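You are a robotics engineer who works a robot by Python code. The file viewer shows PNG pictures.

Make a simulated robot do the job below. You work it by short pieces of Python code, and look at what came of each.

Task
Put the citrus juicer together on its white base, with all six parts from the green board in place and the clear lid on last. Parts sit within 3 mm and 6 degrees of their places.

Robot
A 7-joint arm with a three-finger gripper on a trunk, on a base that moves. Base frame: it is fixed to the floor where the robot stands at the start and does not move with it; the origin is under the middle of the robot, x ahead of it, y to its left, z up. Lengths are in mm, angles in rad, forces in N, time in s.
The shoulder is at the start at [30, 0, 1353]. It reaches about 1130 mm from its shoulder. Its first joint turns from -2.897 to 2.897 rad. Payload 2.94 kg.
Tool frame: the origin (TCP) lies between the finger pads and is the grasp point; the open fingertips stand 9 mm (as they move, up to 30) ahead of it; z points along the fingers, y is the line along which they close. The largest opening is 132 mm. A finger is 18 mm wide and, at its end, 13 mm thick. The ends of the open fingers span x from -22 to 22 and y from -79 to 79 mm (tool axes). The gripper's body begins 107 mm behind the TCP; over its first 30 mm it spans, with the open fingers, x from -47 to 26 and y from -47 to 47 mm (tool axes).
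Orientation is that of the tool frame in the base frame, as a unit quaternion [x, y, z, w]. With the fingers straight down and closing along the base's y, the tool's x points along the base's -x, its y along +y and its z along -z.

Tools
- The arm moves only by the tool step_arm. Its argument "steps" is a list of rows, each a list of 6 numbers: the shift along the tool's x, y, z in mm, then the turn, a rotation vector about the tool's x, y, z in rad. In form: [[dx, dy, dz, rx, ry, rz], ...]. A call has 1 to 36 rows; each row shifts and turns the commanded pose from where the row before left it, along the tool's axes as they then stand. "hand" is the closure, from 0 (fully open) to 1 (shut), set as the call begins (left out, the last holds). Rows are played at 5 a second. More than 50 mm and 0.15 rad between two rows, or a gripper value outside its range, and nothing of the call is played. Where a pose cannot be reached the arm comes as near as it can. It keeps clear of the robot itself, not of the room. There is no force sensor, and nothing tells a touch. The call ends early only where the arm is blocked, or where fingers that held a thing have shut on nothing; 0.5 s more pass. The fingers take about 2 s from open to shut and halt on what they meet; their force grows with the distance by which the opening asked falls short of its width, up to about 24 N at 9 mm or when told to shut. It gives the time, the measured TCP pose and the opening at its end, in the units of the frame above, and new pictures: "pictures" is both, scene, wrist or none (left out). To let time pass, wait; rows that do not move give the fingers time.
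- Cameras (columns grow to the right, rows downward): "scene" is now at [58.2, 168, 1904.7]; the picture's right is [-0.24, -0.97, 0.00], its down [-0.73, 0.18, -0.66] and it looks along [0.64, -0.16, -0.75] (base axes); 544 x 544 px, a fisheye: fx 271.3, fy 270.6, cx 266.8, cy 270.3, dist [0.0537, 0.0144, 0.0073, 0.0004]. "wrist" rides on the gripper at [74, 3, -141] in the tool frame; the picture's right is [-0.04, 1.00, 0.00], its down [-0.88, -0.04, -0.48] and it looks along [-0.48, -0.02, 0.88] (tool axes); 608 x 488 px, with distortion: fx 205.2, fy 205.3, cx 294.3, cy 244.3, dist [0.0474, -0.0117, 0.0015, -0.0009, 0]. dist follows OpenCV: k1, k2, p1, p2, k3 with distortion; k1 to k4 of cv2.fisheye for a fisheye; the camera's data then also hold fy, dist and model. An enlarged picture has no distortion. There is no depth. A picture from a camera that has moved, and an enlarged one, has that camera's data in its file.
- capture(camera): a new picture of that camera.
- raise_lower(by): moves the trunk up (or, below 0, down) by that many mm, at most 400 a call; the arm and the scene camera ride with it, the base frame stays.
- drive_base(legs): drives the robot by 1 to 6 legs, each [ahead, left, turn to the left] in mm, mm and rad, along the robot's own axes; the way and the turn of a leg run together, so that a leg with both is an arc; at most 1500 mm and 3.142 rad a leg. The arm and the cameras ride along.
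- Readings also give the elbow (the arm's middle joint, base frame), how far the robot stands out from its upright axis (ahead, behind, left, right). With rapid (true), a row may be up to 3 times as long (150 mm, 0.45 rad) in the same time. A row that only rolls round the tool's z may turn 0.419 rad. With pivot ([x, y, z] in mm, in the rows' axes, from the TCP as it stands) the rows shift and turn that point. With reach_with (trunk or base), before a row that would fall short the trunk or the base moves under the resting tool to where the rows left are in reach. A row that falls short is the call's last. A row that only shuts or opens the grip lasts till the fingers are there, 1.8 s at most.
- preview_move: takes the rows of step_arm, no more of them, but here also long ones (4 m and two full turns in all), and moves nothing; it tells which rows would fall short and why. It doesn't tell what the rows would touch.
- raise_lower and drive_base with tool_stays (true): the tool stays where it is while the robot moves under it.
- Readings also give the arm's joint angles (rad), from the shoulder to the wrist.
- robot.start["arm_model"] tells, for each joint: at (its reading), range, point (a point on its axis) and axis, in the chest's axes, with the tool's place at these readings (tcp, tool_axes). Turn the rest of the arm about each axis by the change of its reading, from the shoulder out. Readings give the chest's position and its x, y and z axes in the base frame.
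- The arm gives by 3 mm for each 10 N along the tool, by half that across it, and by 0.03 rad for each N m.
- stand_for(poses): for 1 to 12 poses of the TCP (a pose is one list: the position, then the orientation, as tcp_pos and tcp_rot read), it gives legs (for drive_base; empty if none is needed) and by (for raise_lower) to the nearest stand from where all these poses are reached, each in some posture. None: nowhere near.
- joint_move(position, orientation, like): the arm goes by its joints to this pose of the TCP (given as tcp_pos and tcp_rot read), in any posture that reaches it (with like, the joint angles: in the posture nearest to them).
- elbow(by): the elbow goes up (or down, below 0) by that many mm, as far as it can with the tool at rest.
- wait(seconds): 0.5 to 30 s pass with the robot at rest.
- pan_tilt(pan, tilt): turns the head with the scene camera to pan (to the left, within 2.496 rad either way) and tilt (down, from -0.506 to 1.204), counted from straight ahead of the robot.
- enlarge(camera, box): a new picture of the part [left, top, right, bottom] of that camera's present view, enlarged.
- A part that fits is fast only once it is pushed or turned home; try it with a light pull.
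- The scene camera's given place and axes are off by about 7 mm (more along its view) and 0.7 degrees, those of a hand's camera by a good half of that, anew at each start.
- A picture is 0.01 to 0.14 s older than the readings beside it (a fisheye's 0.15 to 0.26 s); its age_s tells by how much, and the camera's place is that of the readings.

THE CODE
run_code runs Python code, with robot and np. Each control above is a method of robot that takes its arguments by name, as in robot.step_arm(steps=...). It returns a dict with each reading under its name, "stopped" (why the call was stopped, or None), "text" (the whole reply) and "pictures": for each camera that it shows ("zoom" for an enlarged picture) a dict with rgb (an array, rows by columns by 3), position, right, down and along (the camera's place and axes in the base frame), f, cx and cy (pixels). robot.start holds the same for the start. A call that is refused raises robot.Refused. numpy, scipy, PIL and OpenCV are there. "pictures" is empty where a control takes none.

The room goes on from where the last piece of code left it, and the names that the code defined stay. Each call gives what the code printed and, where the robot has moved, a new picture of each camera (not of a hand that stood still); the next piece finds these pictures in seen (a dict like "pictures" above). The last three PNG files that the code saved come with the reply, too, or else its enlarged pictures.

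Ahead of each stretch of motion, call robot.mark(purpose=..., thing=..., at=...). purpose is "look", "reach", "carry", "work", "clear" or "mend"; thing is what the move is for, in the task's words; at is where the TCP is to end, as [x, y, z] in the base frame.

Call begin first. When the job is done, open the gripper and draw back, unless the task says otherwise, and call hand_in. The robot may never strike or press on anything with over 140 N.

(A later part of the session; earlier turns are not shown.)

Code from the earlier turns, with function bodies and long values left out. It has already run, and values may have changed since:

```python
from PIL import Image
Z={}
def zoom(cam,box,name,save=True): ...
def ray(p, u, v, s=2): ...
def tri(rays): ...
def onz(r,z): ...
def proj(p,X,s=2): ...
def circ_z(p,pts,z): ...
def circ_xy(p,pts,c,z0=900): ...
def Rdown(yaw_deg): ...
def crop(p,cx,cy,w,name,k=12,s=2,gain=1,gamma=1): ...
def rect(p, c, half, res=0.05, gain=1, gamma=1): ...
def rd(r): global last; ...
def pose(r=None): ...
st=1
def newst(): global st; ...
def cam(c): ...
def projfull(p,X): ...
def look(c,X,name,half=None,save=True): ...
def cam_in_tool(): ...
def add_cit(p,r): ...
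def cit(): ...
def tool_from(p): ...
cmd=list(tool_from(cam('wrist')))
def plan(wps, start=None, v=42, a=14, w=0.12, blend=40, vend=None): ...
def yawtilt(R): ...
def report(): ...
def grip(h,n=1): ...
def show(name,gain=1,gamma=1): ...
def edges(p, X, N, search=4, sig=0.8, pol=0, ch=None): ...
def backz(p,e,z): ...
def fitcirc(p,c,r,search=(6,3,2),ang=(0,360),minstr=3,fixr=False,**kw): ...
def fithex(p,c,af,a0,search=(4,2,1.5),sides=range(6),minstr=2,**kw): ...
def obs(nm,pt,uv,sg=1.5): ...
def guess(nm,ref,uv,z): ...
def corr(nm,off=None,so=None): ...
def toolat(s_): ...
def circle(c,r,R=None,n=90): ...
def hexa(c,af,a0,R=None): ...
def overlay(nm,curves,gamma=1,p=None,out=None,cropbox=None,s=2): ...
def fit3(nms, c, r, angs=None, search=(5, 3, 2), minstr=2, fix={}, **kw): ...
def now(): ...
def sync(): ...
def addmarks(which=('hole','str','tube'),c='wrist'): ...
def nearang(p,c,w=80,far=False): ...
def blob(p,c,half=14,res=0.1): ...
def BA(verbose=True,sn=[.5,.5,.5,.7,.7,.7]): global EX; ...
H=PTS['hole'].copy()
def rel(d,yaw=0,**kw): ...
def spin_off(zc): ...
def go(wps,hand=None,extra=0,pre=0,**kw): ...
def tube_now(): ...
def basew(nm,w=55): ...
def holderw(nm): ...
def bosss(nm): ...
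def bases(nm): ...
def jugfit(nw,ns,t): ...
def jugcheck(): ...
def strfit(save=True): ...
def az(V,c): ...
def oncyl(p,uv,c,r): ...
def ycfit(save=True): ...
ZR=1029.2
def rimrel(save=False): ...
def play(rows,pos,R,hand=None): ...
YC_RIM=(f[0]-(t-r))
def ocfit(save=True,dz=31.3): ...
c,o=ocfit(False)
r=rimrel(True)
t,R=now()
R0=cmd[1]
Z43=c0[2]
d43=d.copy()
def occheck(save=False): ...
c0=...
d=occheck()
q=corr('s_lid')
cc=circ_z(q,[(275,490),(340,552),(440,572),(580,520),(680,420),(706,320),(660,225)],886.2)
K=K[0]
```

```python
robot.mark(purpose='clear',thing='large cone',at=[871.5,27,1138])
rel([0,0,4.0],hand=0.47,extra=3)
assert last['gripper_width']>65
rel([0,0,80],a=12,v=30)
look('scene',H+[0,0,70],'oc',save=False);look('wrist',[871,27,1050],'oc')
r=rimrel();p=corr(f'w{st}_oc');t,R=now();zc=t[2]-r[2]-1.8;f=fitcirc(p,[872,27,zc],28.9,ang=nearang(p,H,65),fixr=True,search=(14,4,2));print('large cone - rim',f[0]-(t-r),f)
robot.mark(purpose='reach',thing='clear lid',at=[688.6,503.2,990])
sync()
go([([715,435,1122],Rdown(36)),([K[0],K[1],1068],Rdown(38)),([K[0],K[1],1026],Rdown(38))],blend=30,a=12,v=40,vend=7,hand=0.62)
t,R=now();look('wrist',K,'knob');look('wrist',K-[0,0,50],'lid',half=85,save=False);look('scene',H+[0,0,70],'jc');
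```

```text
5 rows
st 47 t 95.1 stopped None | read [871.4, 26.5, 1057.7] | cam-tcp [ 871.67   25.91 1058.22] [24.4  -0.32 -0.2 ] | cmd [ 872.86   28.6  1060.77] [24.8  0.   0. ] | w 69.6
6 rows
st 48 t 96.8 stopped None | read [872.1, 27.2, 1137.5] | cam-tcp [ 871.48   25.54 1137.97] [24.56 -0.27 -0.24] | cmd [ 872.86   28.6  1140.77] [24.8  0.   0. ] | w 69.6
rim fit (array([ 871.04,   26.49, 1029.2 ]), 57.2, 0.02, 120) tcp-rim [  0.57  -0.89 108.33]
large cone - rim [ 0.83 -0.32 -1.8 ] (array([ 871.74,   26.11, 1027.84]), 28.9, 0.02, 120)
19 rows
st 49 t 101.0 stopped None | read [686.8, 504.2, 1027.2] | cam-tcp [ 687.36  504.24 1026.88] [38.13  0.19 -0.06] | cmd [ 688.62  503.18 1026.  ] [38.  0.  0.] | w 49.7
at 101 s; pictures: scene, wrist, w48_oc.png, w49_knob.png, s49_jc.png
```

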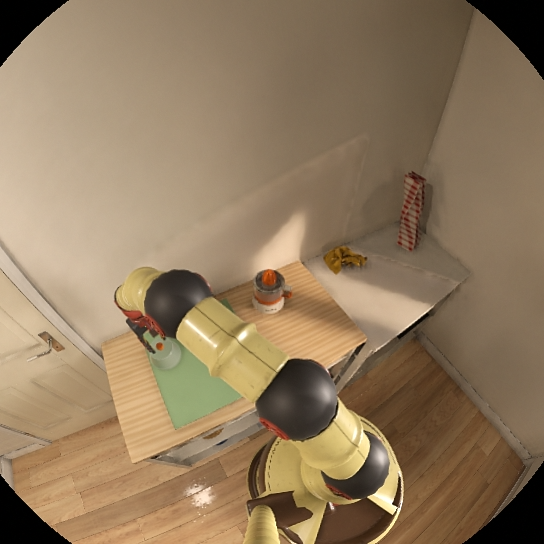

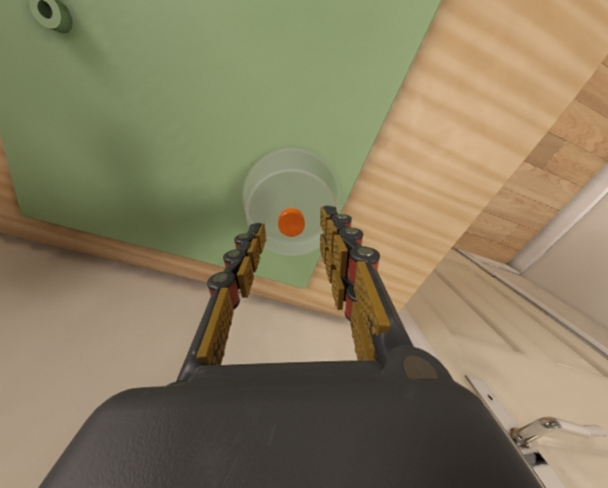

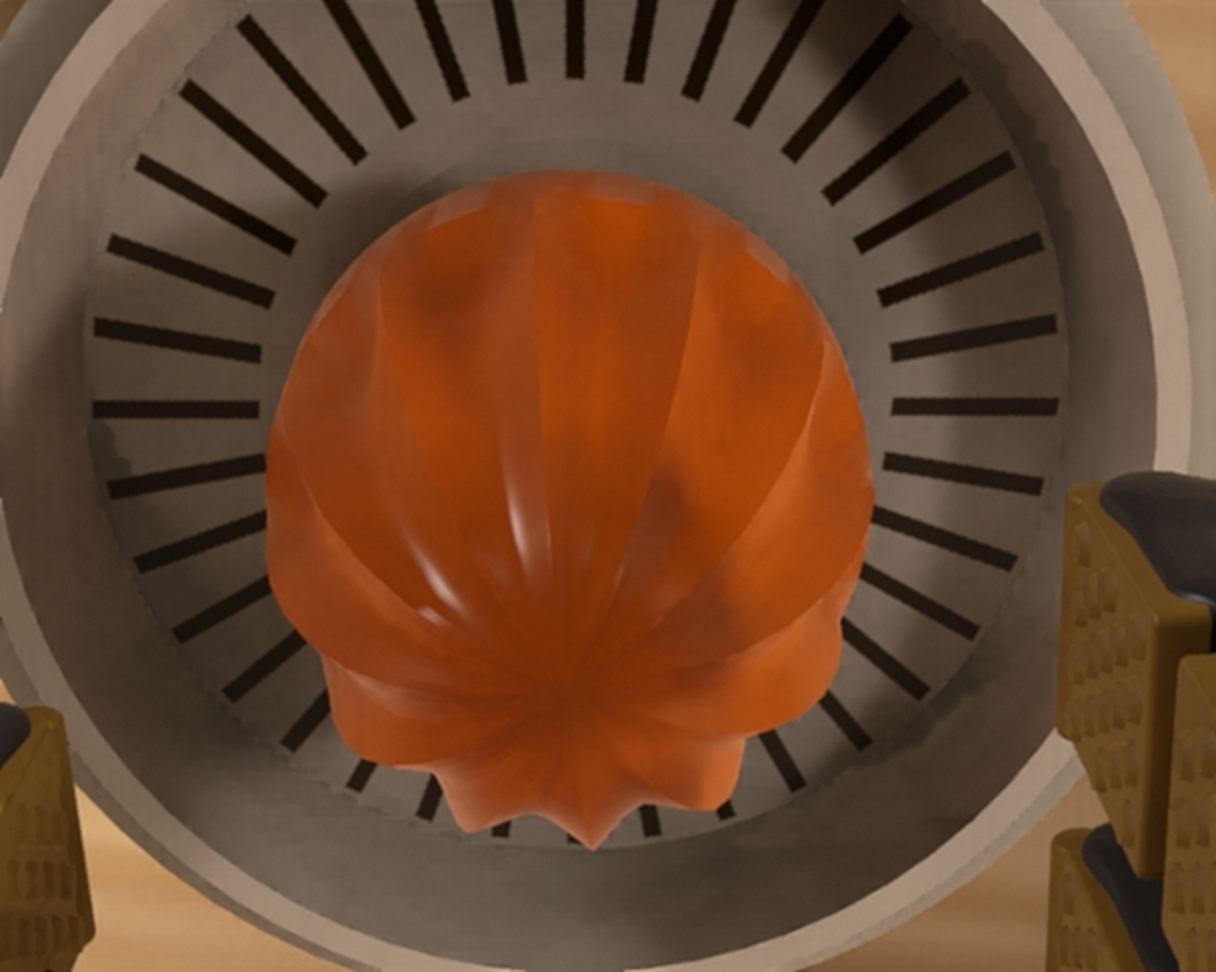

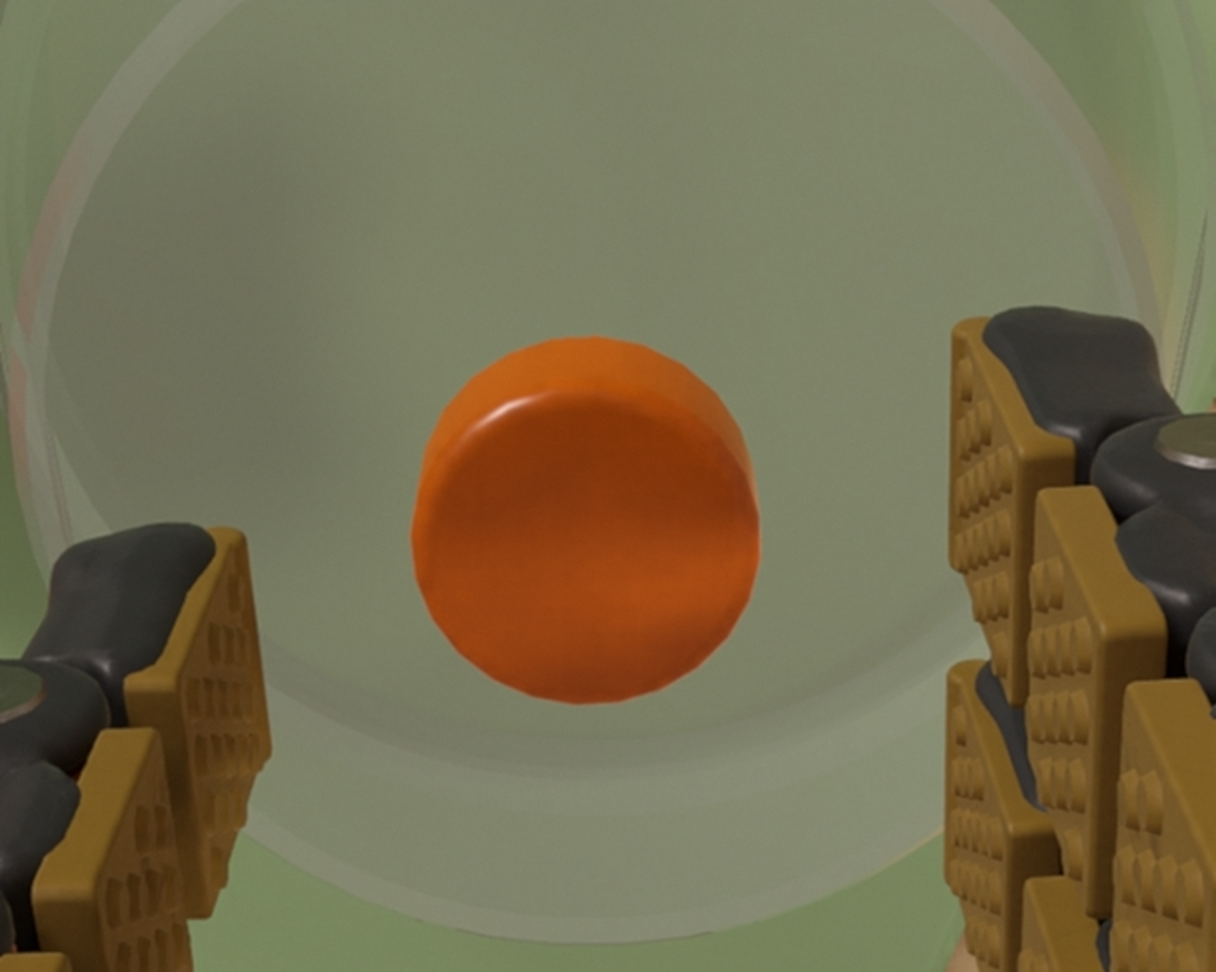

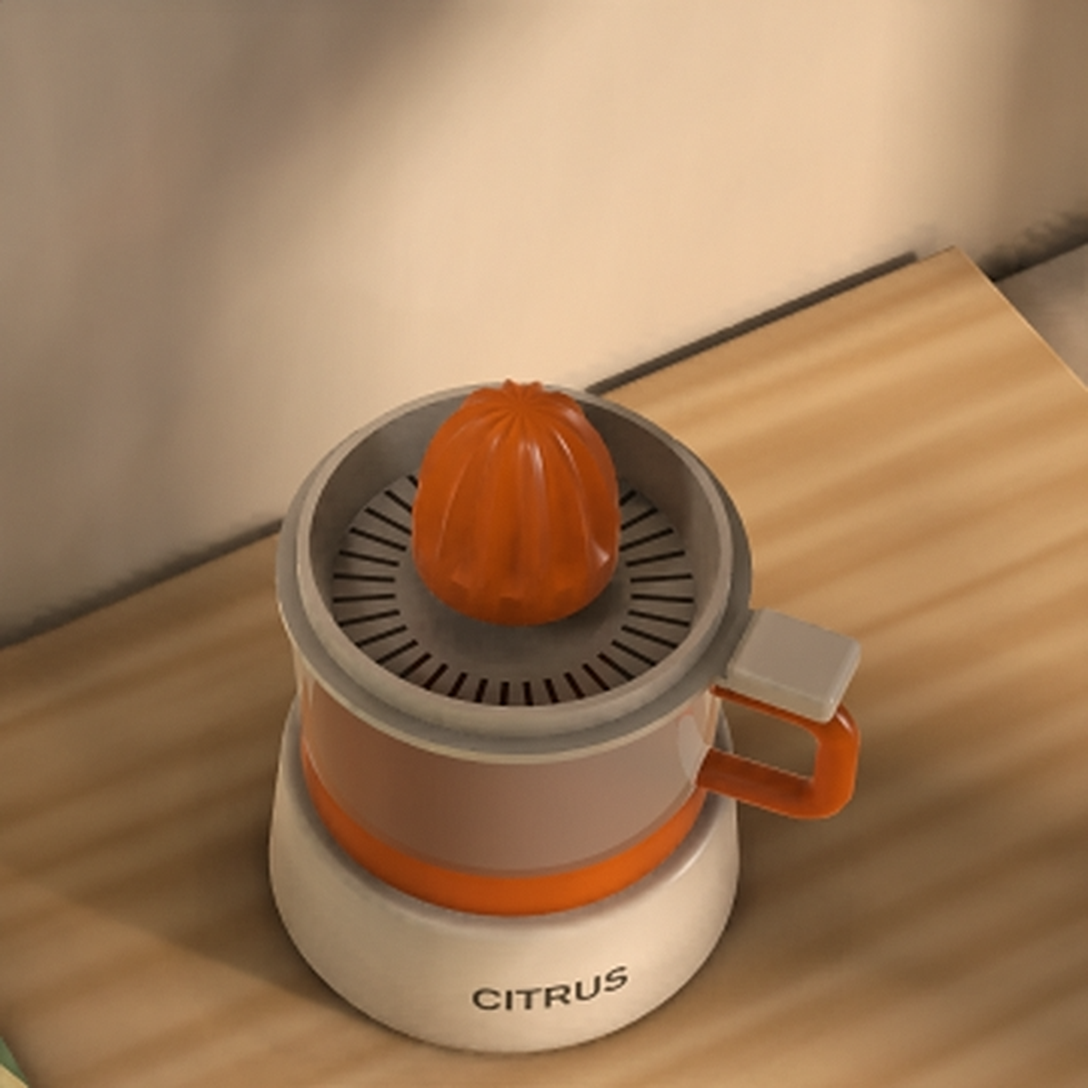

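```python
print('cone tip',tri([ray(corr('w48_oc'),568,703),ray(corr('s49_jc'),523,400)]))
p=corr('w49_knob');k=fitcirc(p,backz(p,[(586,535)],976)[0],14,ang=nearang(p,K,88,True),search=(10,4,2));print(k,R.inv().apply(k[0]-t))
sync()
go([([k[0][0],k[0][1],1008],Rdown(38)),([k[0][0],k[0][1],990],Rdown(38))],a=7,v=16,blend=6,vend=5)
def knobfit(save=True):
    t,R=now();look('wrist',t+R.apply([0,0,15]),'knob',save=save)
    p=corr(f'w{st}_knob');c0=t+R.apply([0,0,14]);c=fitcirc(p,c0,14,ang=nearang(p,c0,65,True),search=(20,5,2));o=R.inv().apply(c[0]-t);print('knob',c,o);return c,o
c,o=knobfit(False)
if np.abs(o[:2]).max()<1.6:
    grip(1.0);c,o=knobfit();t,R=now();look('wrist',t+R.apply([0,0,60]),'lid',half=90)
```

```text
cone tip (array([ 871.6 ,   26.1 , 1088.49]), [0.02, 0.02])
(array([689.06, 504.07, 976.  ]), 13.81, 0.03, 120) [-1.33 -1.34 50.87]
5 rows
st 50 t 102.3 stopped None | read [688.4, 503.6, 989.0] | cam-tcp [689.57 503.17 988.71] [38.07  0.19  0.03] | cmd [689.06 504.07 990.  ] [38.  0.  0.] | w 49.7
knob (array([690.06, 503.74, 974.71]), 13.76, 0.03, 120) [-0.78  0.12 14.  ]
st 51 t 103.5 stopped None | read [688.1, 504.0, 989.0] | cam-tcp [688.27 503.67 989.36] [37.91 -0.16  0.33] | cmd [689.06 504.07 990.  ] [38.  0.  0.] | w 26.9
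knob (array([688.76, 504.43, 975.36]), 13.81, 0.03, 120) [-0.87  0.4  14.  ]
at 104 s; pictures: scene, wrist, w51_knob.png, w51_lid.png
```

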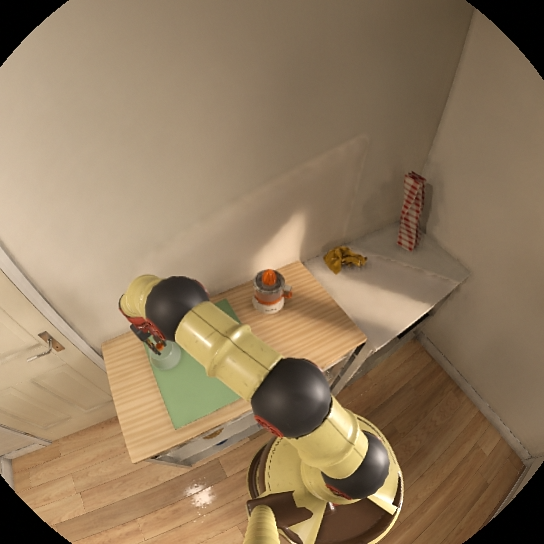

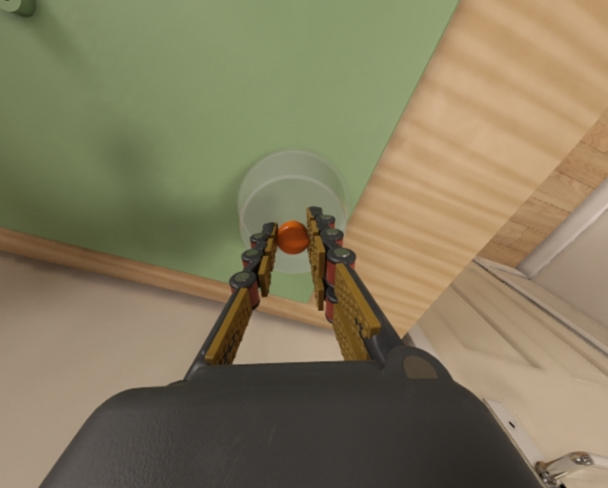

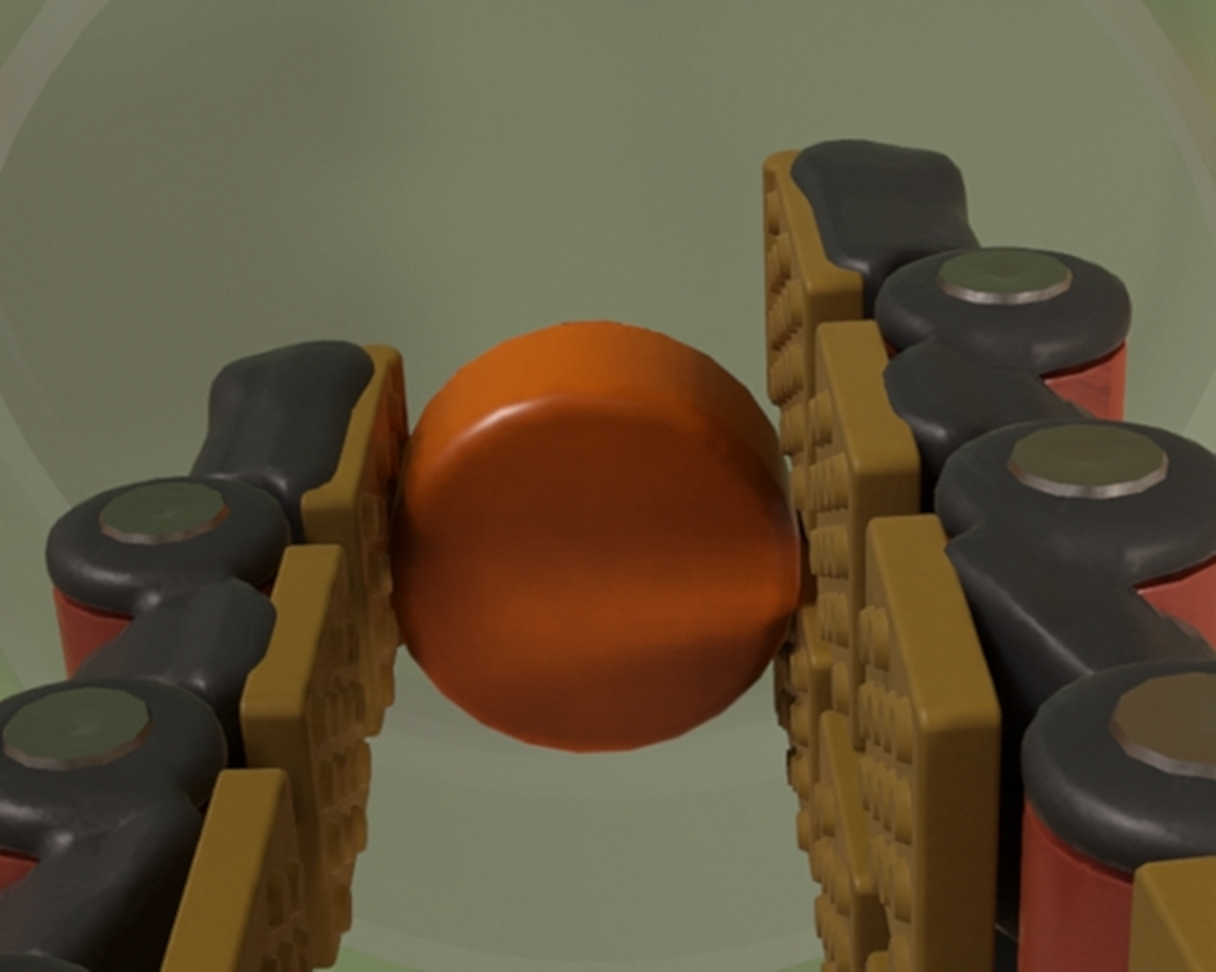

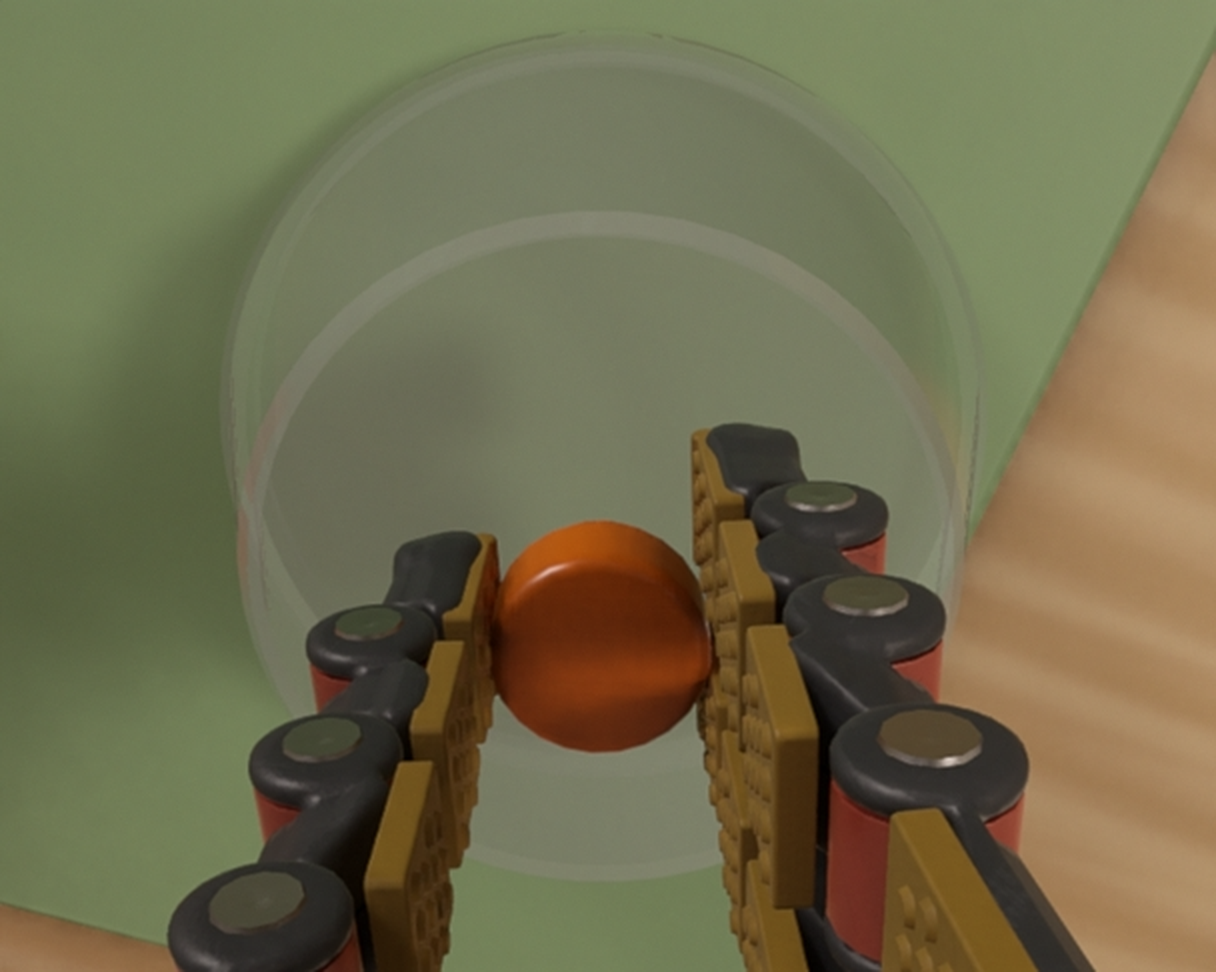

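```python
def onaxis(p,uv,c):
    o_,d=ray(p,*uv);s=((np.array(c[:2])-o_[:2])@d[:2])/(d[:2]@d[:2]);return o_+s*d
for nm,uv,cc in [('w42_oc',(593,769),[538.81,480.07,887.8]),('w40_oc',(592,676),[539.8,479.54,886.2]),('w2_oc',(889,377),[540.3,479.6,886.2]),('w30_yc',(589,708),[605.8,155.03,886.1]),('w20_yc',(444,722),[605.21,155.33,886.1]),('w48_oc',(568,703),[871.74,26.11,1027.84]),('s49_jc',(523,400),[872,26.6,1027.5])]:
    print(nm,onaxis(corr(nm),uv,cc)-cc)
t,R=now();p=corr('w51_lid')
def lidfit(nm,t,R,show_=False):
    p=corr(nm);cv=[]
    for dz,r,w in[(103,66.6,75),(31.5,46.3,70)]:
        c0=t+R.apply([-0.8,0.4,dz]);f=fitcirc(p,c0,r,ang=nearang(p,c0,w),minstr=0.7,search=(4,2,2));print(dz,f,R.inv().apply(f[0]-t));cv.append(circle(f[0],f[1]))
    if show_: overlay(nm,cv)
lidfit('w51_lid',t,R,True)
q=corr('s49_jc');print('flange top',circ_xy(q,[(300,665),(400,737),(510,755),(620,737)],[871.3,27.1],1020),'rim foot',circ_xy(q,[(400,712),(510,735),(620,712)],[871.3,27.1],1020))
```

```text
w42_oc [-0.12  0.18 57.89]
w40_oc [-0.02  0.03 57.82]
w2_oc [-0.19 -0.05 57.58]
w30_yc [-0.03  0.11 40.28]
w20_yc [ 0.05  0.12 40.07]
w48_oc [-0.02  0.05 60.37]
s49_jc [-0.17 -0.59 60.7 ]
103 (array([689.19, 504.93, 886.36]), 67.25, 0.12, 106) [ -1.64   1.09 102.99]
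31.5 (array([687.18, 503.27, 957.86]), 45.88, 0.03, 120) [ 1.07  0.55 31.5 ]
flange top (array([1026.99,   72.16]), np.float64(1.06)) rim foot (array([1019.65,   59.77]), np.float64(1.03))
at 104 s; pictures: w51_lid_o.png
```

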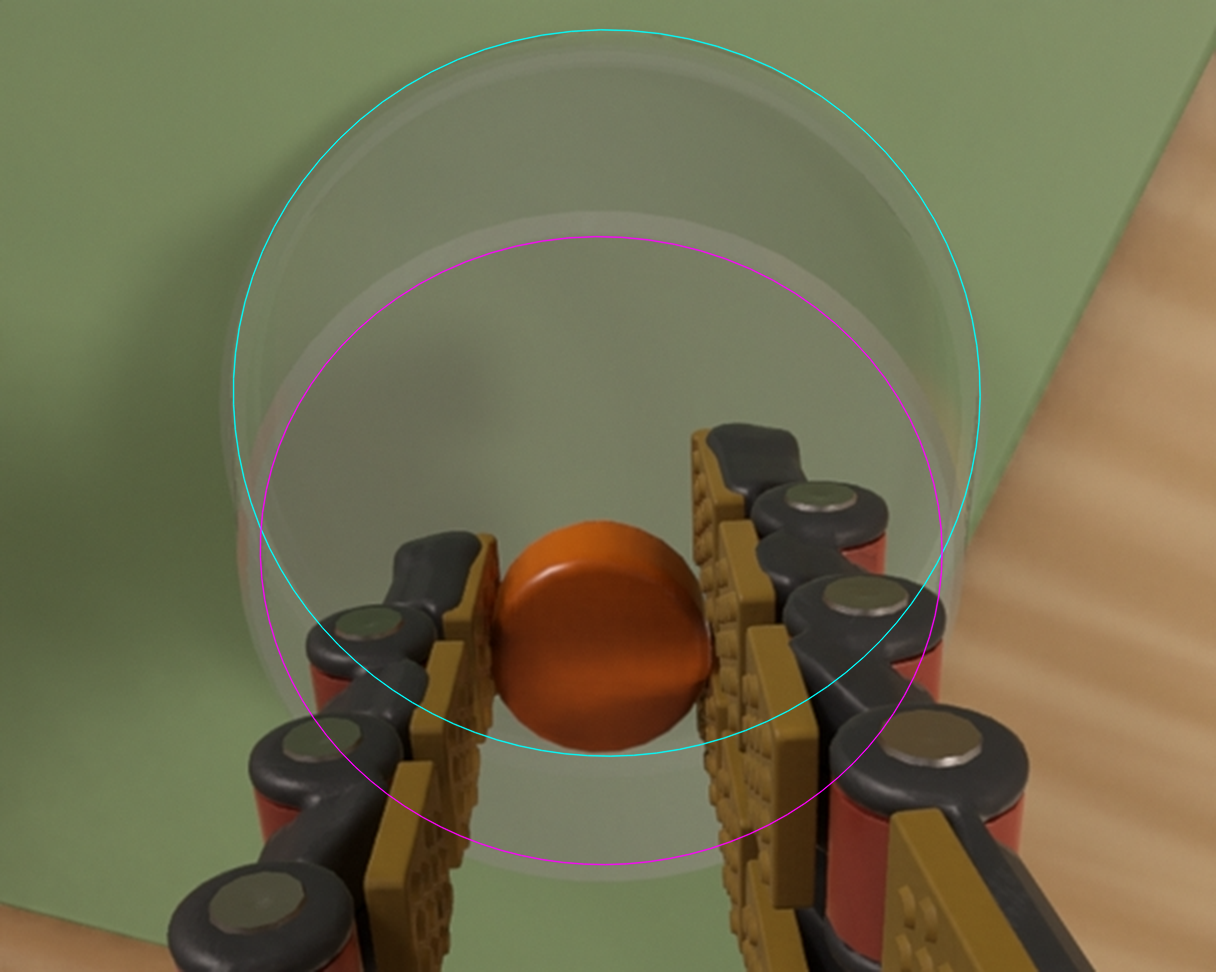

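```python
for nm in ['s45_oc','s48_oc','s49_jc']:
    q=corr(nm);a=nearang(q,H,80)
    rim=fitcirc(q,[871.3,27,ZR],57.1,ang=nearang(q,H,90),minstr=1,search=(3,2))
    f=fitcirc(q,[871.8,26.8,1027.4],29,ang=(a[0]+(65 if nm=='s45_oc' else 0),a[1]),fixr=True,search=(4,2));print(nm,rim,f,f[0]-rim[0])
q=corr('s40_jc');rim=fitcirc(q,[871.3,27,ZR],57.1,ang=nearang(q,H,90),minstr=1,search=(3,2));f=fitcirc(q,[871.8,26.8,1027.4],20,ang=nearang(q,H,80),fixr=True,search=(4,2));print('small',f[0]-rim[0])
# silhouette corners of the far ribs
for nm,uv,cc in [('w42_oc',(622,905),[538.81,480.07,887.8]),('w40_oc',(620,836),[539.8,479.54,886.2]),('w48_oc',(595,850),[871.74,26.11,1027.84])]:
    print(nm,[np.linalg.norm((backz(corr(nm),[uv],cc[2]+h)[0]-cc)[:2]).round(2) for h in (44,48,52)])
a=Image.fromarray(Z['s45_oc']['rgb']).crop((200,180,330,330)).resize((650,750),Image.LANCZOS);b=Image.fromarray(Z['s49_jc']['rgb']).crop((206,178,336,328)).resize((650,750),Image.LANCZOS)
Image.fromarray(np.hstack([np.array(a),np.array(b)])).save('cmp.png')
```

```text
s45_oc (array([ 871.34,   27.1 , 1029.2 ]), 57.17, 0.06, 120) (array([ 872.55,   26.78, 1027.4 ]), 29.0, 0.06, 120) [ 1.21 -0.31 -1.8 ]
s48_oc (array([ 871.57,   27.02, 1029.2 ]), 57.23, 0.06, 117) (array([ 872.65,   26.48, 1027.4 ]), 29.0, 0.04, 120) [ 1.08 -0.54 -1.8 ]
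s49_jc (array([ 871.41,   27.08, 1029.2 ]), 57.25, 0.06, 119) (array([ 872.52,   26.56, 1027.4 ]), 29.0, 0.05, 120) [ 1.11 -0.52 -1.8 ]
small [ 0.67 -0.28 -1.8 ]
w42_oc [np.float64(21.72), np.float64(18.64), np.float64(15.58)]
w40_oc [np.float64(20.95), np.float64(18.93), np.float64(16.92)]
w48_oc [np.float64(21.01), np.float64(19.07), np.float64(17.13)]
at 104 s; pictures: cmp.png
```

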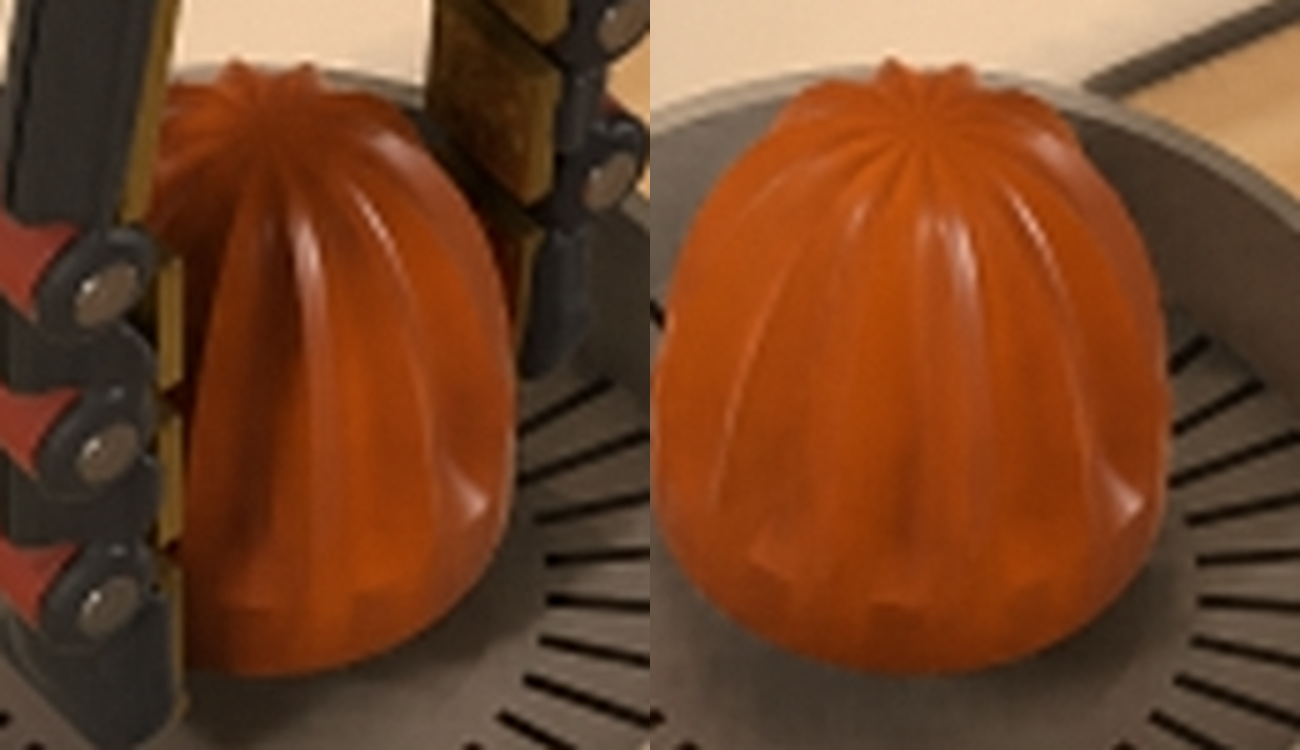

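```python
robot.mark(purpose='carry',thing='clear lid',at=[871,27,1122])
sync()
wps=[([cmd[0][0],cmd[0][1],1100],Rdown(38)),([800,225,1228],Rdown(26)),([871,27.5,1212],Rdown(18))]
print(robot.preview_move(steps=plan(wps,blend=70,a=9,v=36,vend=6))['text'])
go(wps,blend=70,a=9,v=36,vend=6)
c,o=knobfit(False);t,R=now();look('wrist',t+R.apply([0,0,60]),'lid',half=90);look('scene',H+[0,0,130],'lid',half=42);lidfit(f'w{st}_lid',t,R)
```

```text
every row is in reach
23 rows
st 52 t 108.4 stopped None | read [873.0, 26.2, 1210.4] | cam-tcp [ 872.53   25.56 1210.41] [18.17  0.06 -0.15] | cmd [ 871.    27.5 1212. ] [18.  0.  0.] | w 26.9
knob (array([ 873.27,   26.31, 1196.41]), 13.78, 0.03, 120) [-0.95  0.44 14.  ]
103 (array([ 873.18,   26.7 , 1107.41]), 66.59, 0.15, 108) [ -1.     0.58 103.  ]
31.5 (array([ 871.37,   25.85, 1178.91]), 45.93, 0.02, 115) [ 1.    0.54 31.5 ]
at 108 s; pictures: scene, wrist, w52_lid.png, s52_lid.png
```

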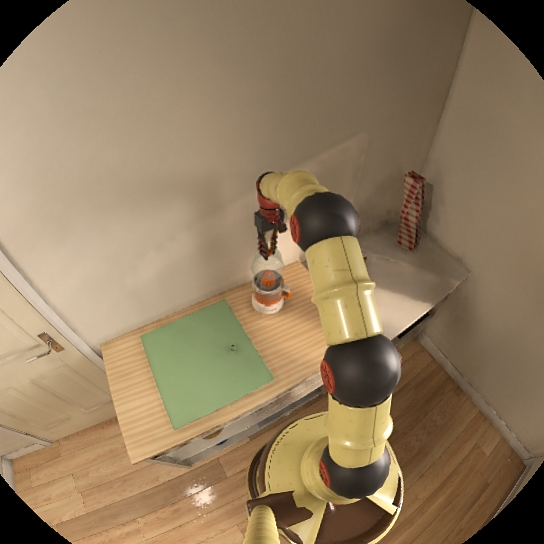

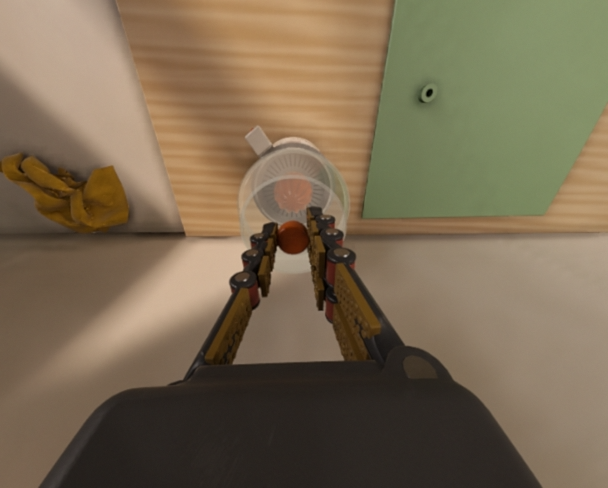

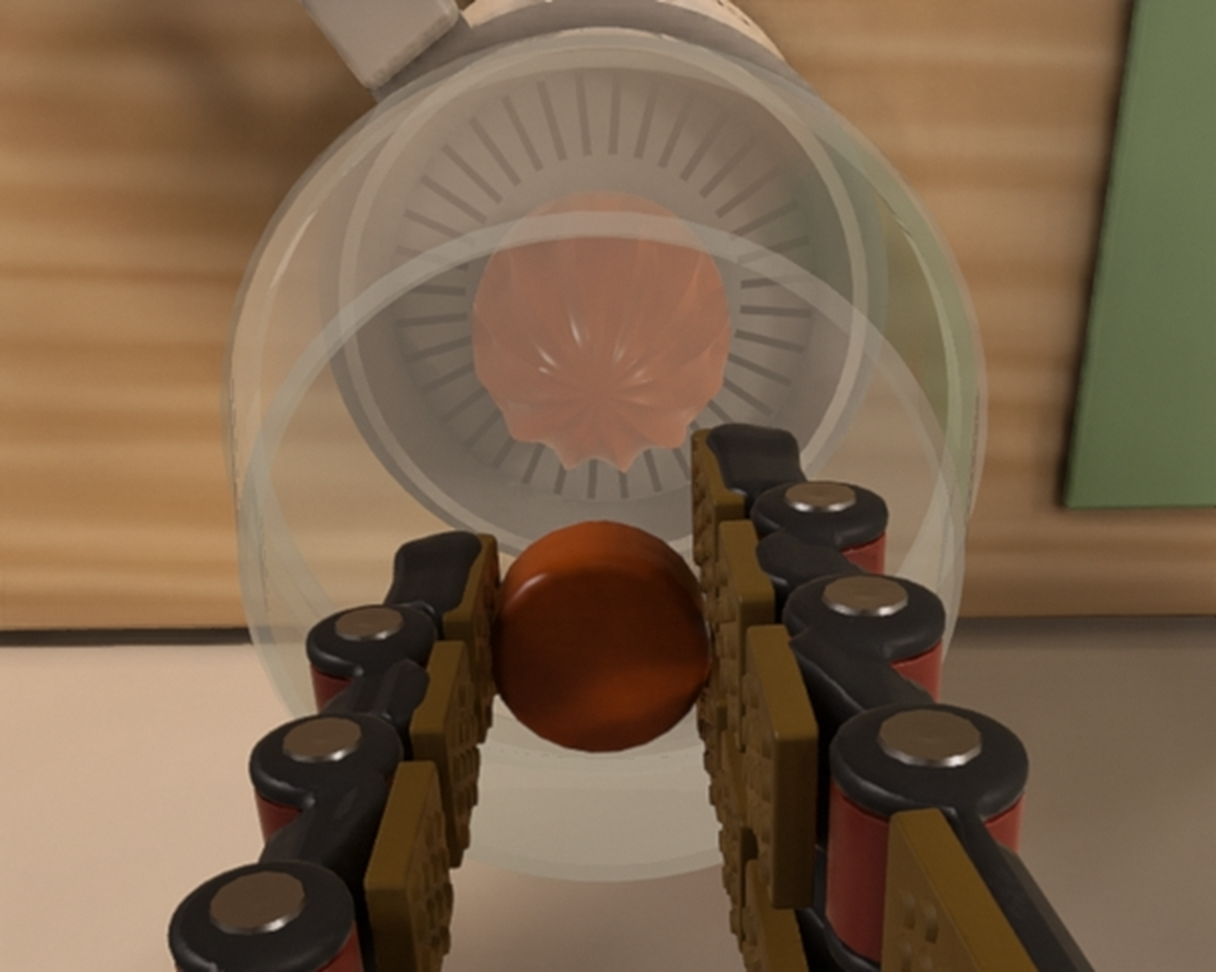

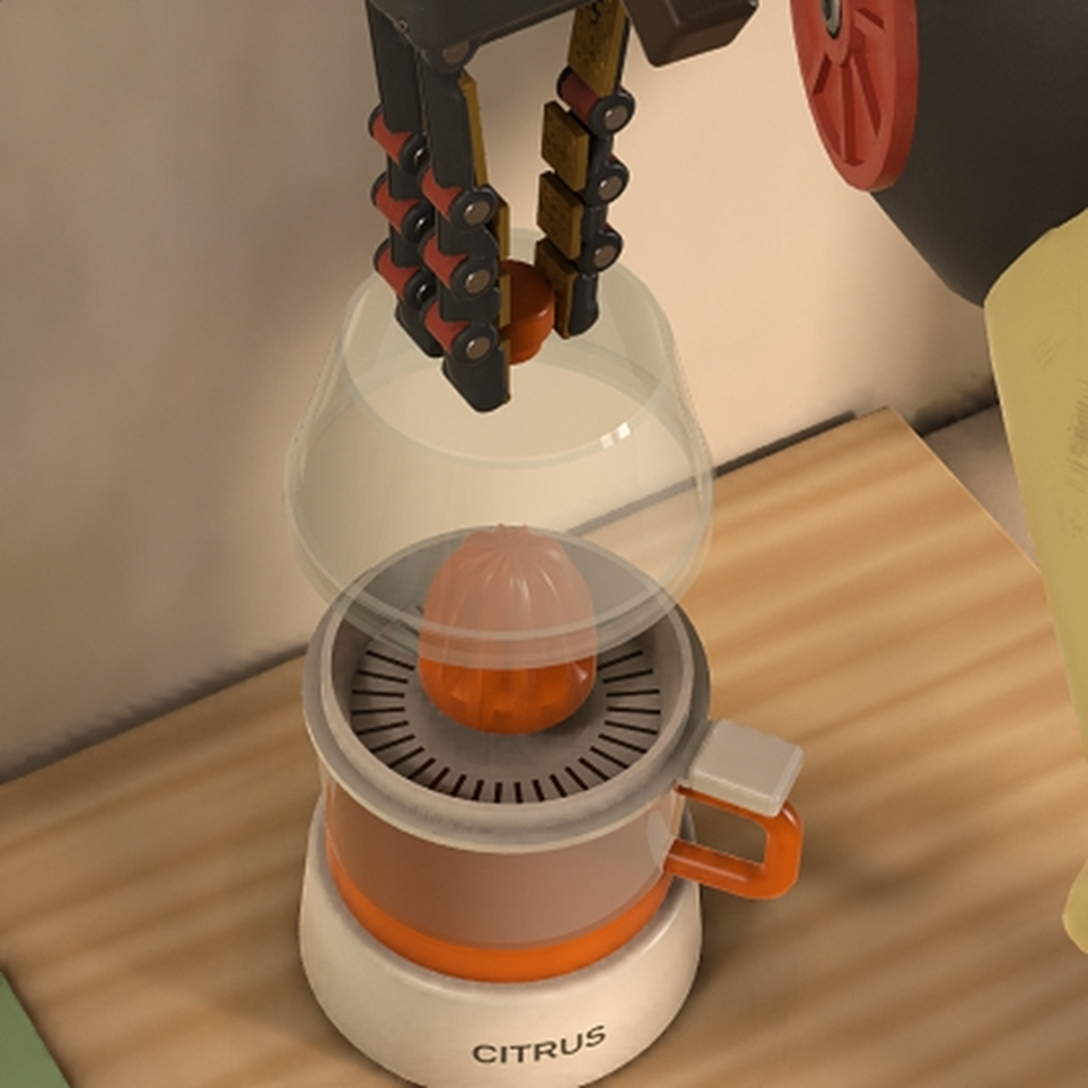

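```python
def lidrel():
    t,R=now();p=corr(f'w{st}_lid');q=corr(f's{st}_lid');best=None
    for dx in(-1.5,0,1.5):
        for dy in(-1.5,0,1.5):
            f=fitcirc(p,[871.3+dx,27.1+dy,ZR],57.1,ang=nearang(p,H,140),minstr=1.5,search=(3,2,2))
            if best is None or f[2]+abs(f[1]-57.1)*.05<best[2]+abs(best[1]-57.1)*.05: best=f
    f=best;cc=p['position']+(f[0]-p['position'])*57.1/f[1]
    d=t+R.apply([-0.9,0.5,102.8])-cc;print('rim w',f,'lid - rim',d)
    rim=fitcirc(q,[871.3,27,1017.3],67,ang=(nearang(q,H,60)[0]-20,nearang(q,H,45)[1]),minstr=1,search=(3,2));print('flange s',rim)
    for z in(-1,0,1):
        zz=ZR+d[2]+z;g=fitcirc(q,[871.3+d[0]-z*.85,27+d[1],zz],66.6,ang=nearang(q,H,55),minstr=1,search=(2.5,2),fixr=True);print(' lid s',g,(g[0]-rim[0])[:2])
    return d
d=lidrel()
if np.abs(d[:2]).max()<4:
    c0=cmd[0].copy();R0=cmd[1]
    go([(c0+[-d[0],-d[1],-25],R0),(c0+[-d[0],-d[1],-73],R0)],a=6,v=18,blend=10,vend=4)
    t,R=now();look('wrist',t+R.apply([0,0,60]),'lid',half=90);look('scene',H+[0,0,100],'lid');lidfit(f'w{st}_lid',t,R);d=lidrel()
```

```text
rim w (array([ 871.39,   26.26, 1029.2 ]), 57.26, 0.04, 115) lid - rim [ 1.94  0.39 77.51]
flange s (array([ 870.71,   27.38, 1017.3 ]), 67.03, 0.06, 119)
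 lid s (array([ 873.26,   27.21, 1105.71]), 66.6, 0.35, 91) [ 2.55 -0.17]
 lid s (array([ 871.78,   30.46, 1106.71]), 66.6, 0.07, 115) [1.07 3.08]
 lid s (array([ 870.98,   30.67, 1107.71]), 66.6, 0.07, 114) [0.28 3.3 ]
8 rows
st 53 t 110.5 stopped None | read [869.2, 26.2, 1136.9] | cam-tcp [ 869.69   26.9  1136.24] [18.21  0.11 -0.07] | cmd [ 869.06   27.11 1139.  ] [18.  0.  0.] | w 26.9
103 (array([ 870.07,   27.83, 1033.24]), 66.52, 0.11, 100) [ -0.79   0.58 103.  ]
31.5 (array([ 868.47,   27.14, 1104.74]), 45.89, 0.02, 117) [ 1.04  0.55 31.5 ]
rim w (array([ 870.65,   27.12, 1029.2 ]), 57.07, 0.03, 104) lid - rim [-0.49  0.66  4.37]
flange s (array([ 870.9 ,   27.21, 1017.3 ]), 67.0, 0.05, 120)
 lid s (array([ 872.06,   27.61, 1032.57]), 66.6, 0.2, 95) [1.15 0.4 ]
 lid s (array([ 871.33,   27.83, 1033.57]), 66.6, 0.18, 95) [0.42 0.62]
 lid s (array([ 870.61,   28.01, 1034.57]), 66.6, 0.17, 93) [-0.29  0.8 ]
at 110 s; pictures: scene, wrist, w53_lid.png, s53_lid.png
```

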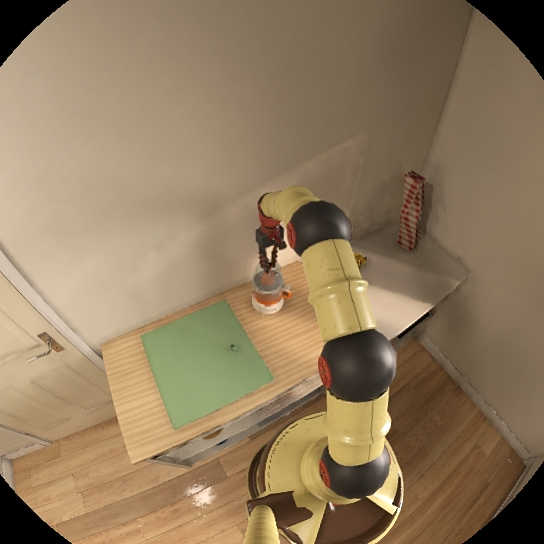

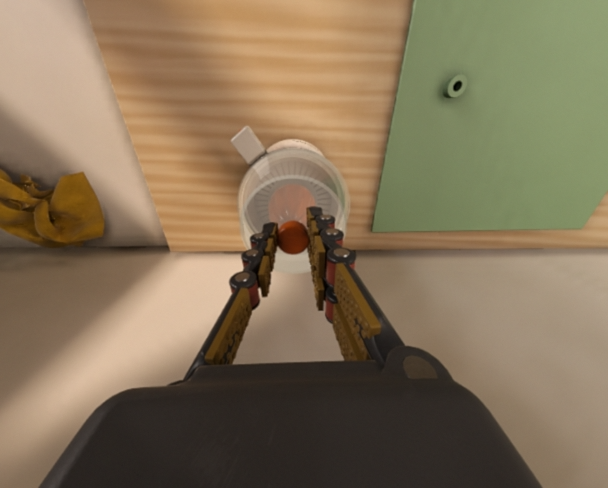

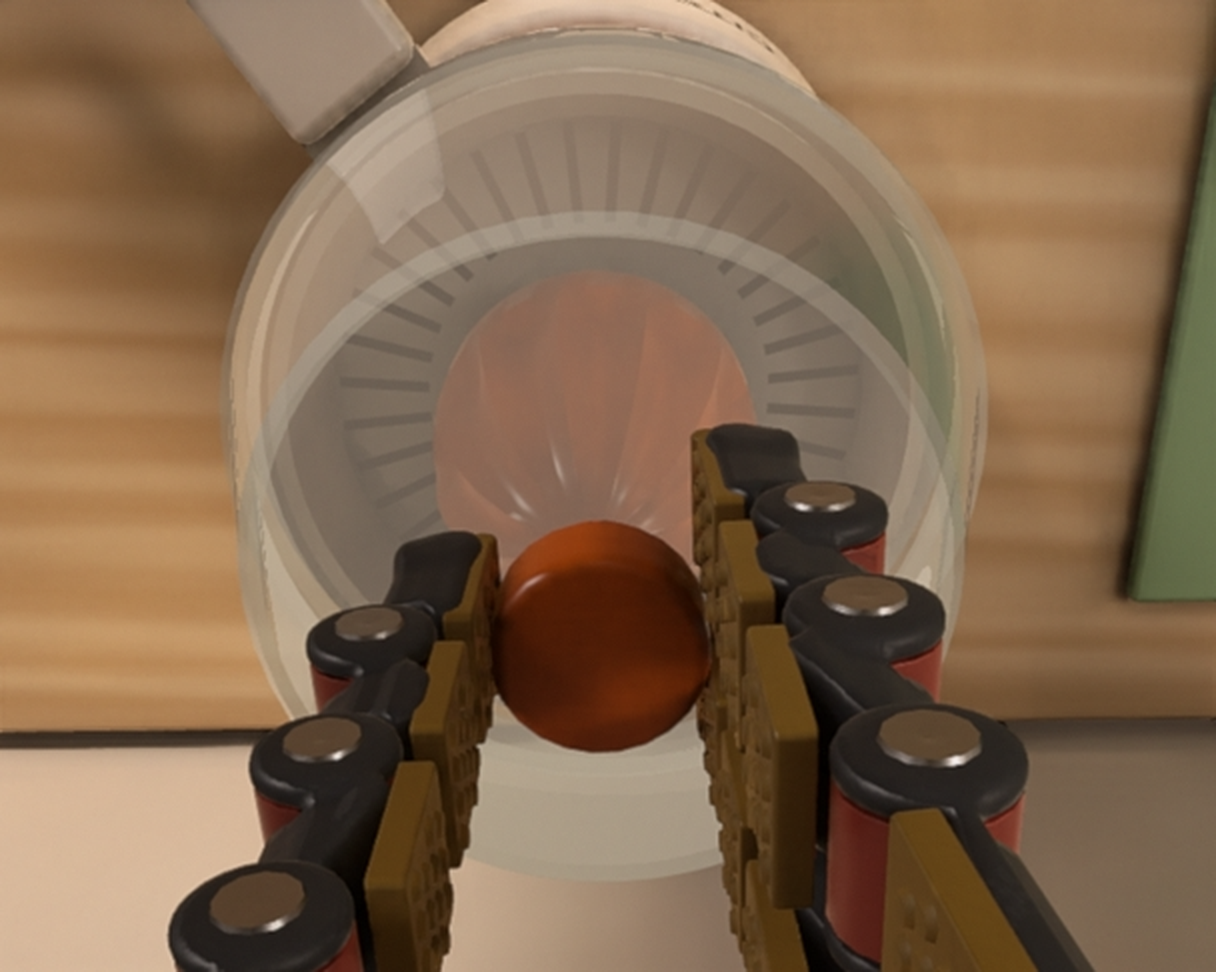

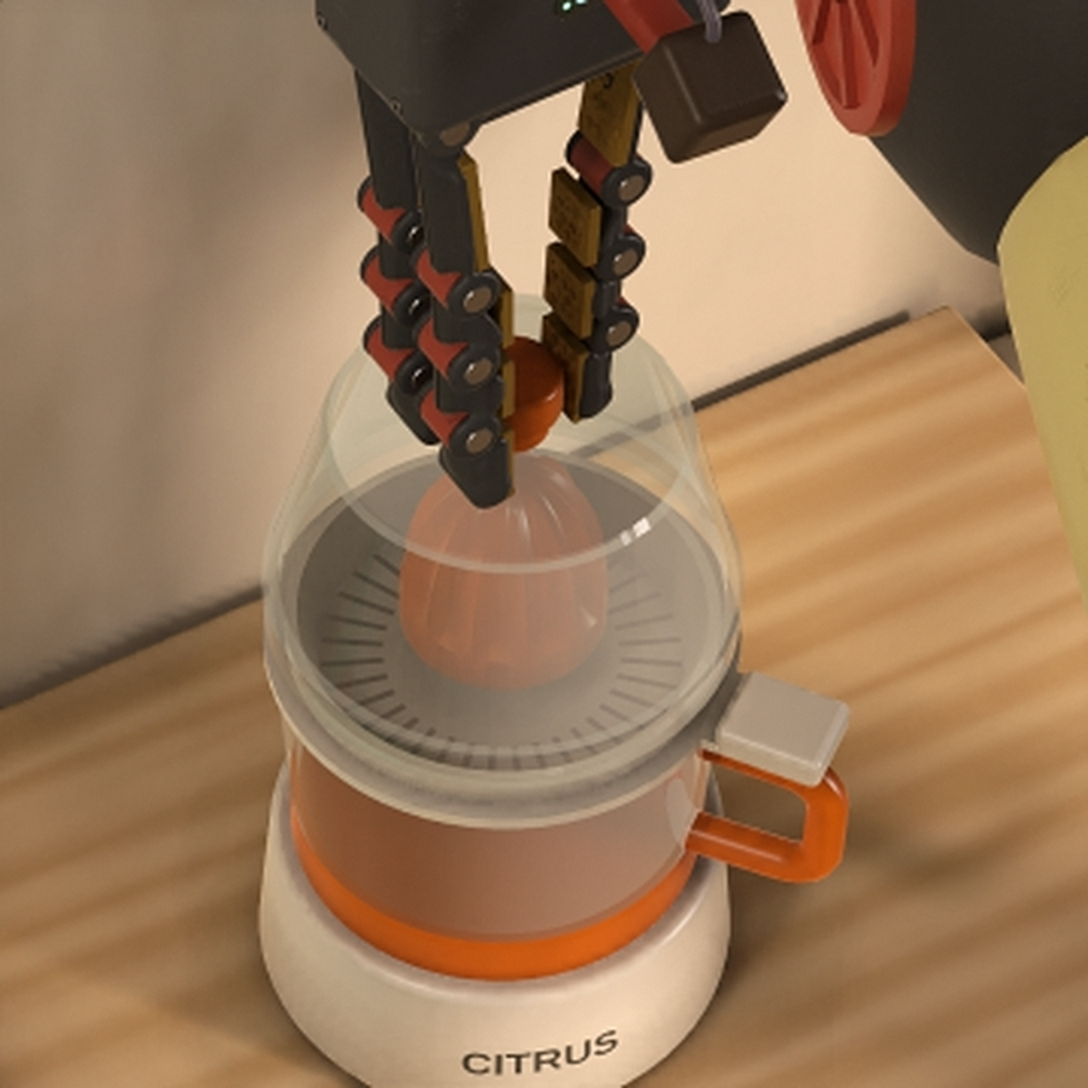

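```python
d53=d.copy();c0=cmd[0].copy();R0=cmd[1]
go([(c0+[0.35,-0.7,-3],R0),(c0+[0.35,-0.7,-18],R0)],a=3,v=5,blend=1,vend=1.5)
t,R=now();c,o=knobfit(False);look('wrist',t+R.apply([0,0,60]),'lid',half=90);look('scene',H+[0,0,100],'lid');lidfit(f'w{st}_lid',t,R);d=lidrel();print('moved',d-d53)
```

```text
7 rows
st 54 t 111.9 stopped None | read [870.9, 26.2, 1123.2] | cam-tcp [ 871.06   25.24 1123.91] [18.05 -0.19  0.16] | cmd [ 869.41   26.41 1121.  ] [18.  0.  0.] | w 26.9
knob (array([ 871.92,   25.9 , 1109.91]), 13.77, 0.03, 120) [-0.99  0.42 14.  ]
103 (array([ 872.38,   26.23, 1020.91]), 67.33, 0.09, 98) [ -1.33   0.91 103.  ]
31.5 (array([ 869.97,   25.32, 1092.41]), 45.88, 0.02, 119) [ 1.09  0.53 31.5 ]
rim w (array([ 871.78,   26.1 , 1029.2 ]), 57.29, 0.03, 105) lid - rim [ 0.58 -0.32 -8.87]
flange s (array([ 870.8 ,   26.88, 1017.3 ]), 66.99, 0.05, 118)
 lid s (array([ 871.72,   26.49, 1019.33]), 66.6, 0.11, 118) [ 0.92 -0.39]
 lid s (array([ 871.  ,   26.69, 1020.33]), 66.6, 0.11, 118) [ 0.2  -0.19]
 lid s (array([ 870.28,   26.9 , 1021.33]), 66.6, 0.11, 119) [-0.52  0.02]
moved [  1.07  -0.98 -13.24]
at 112 s; pictures: scene, wrist, w54_lid.png, s54_lid.png
```

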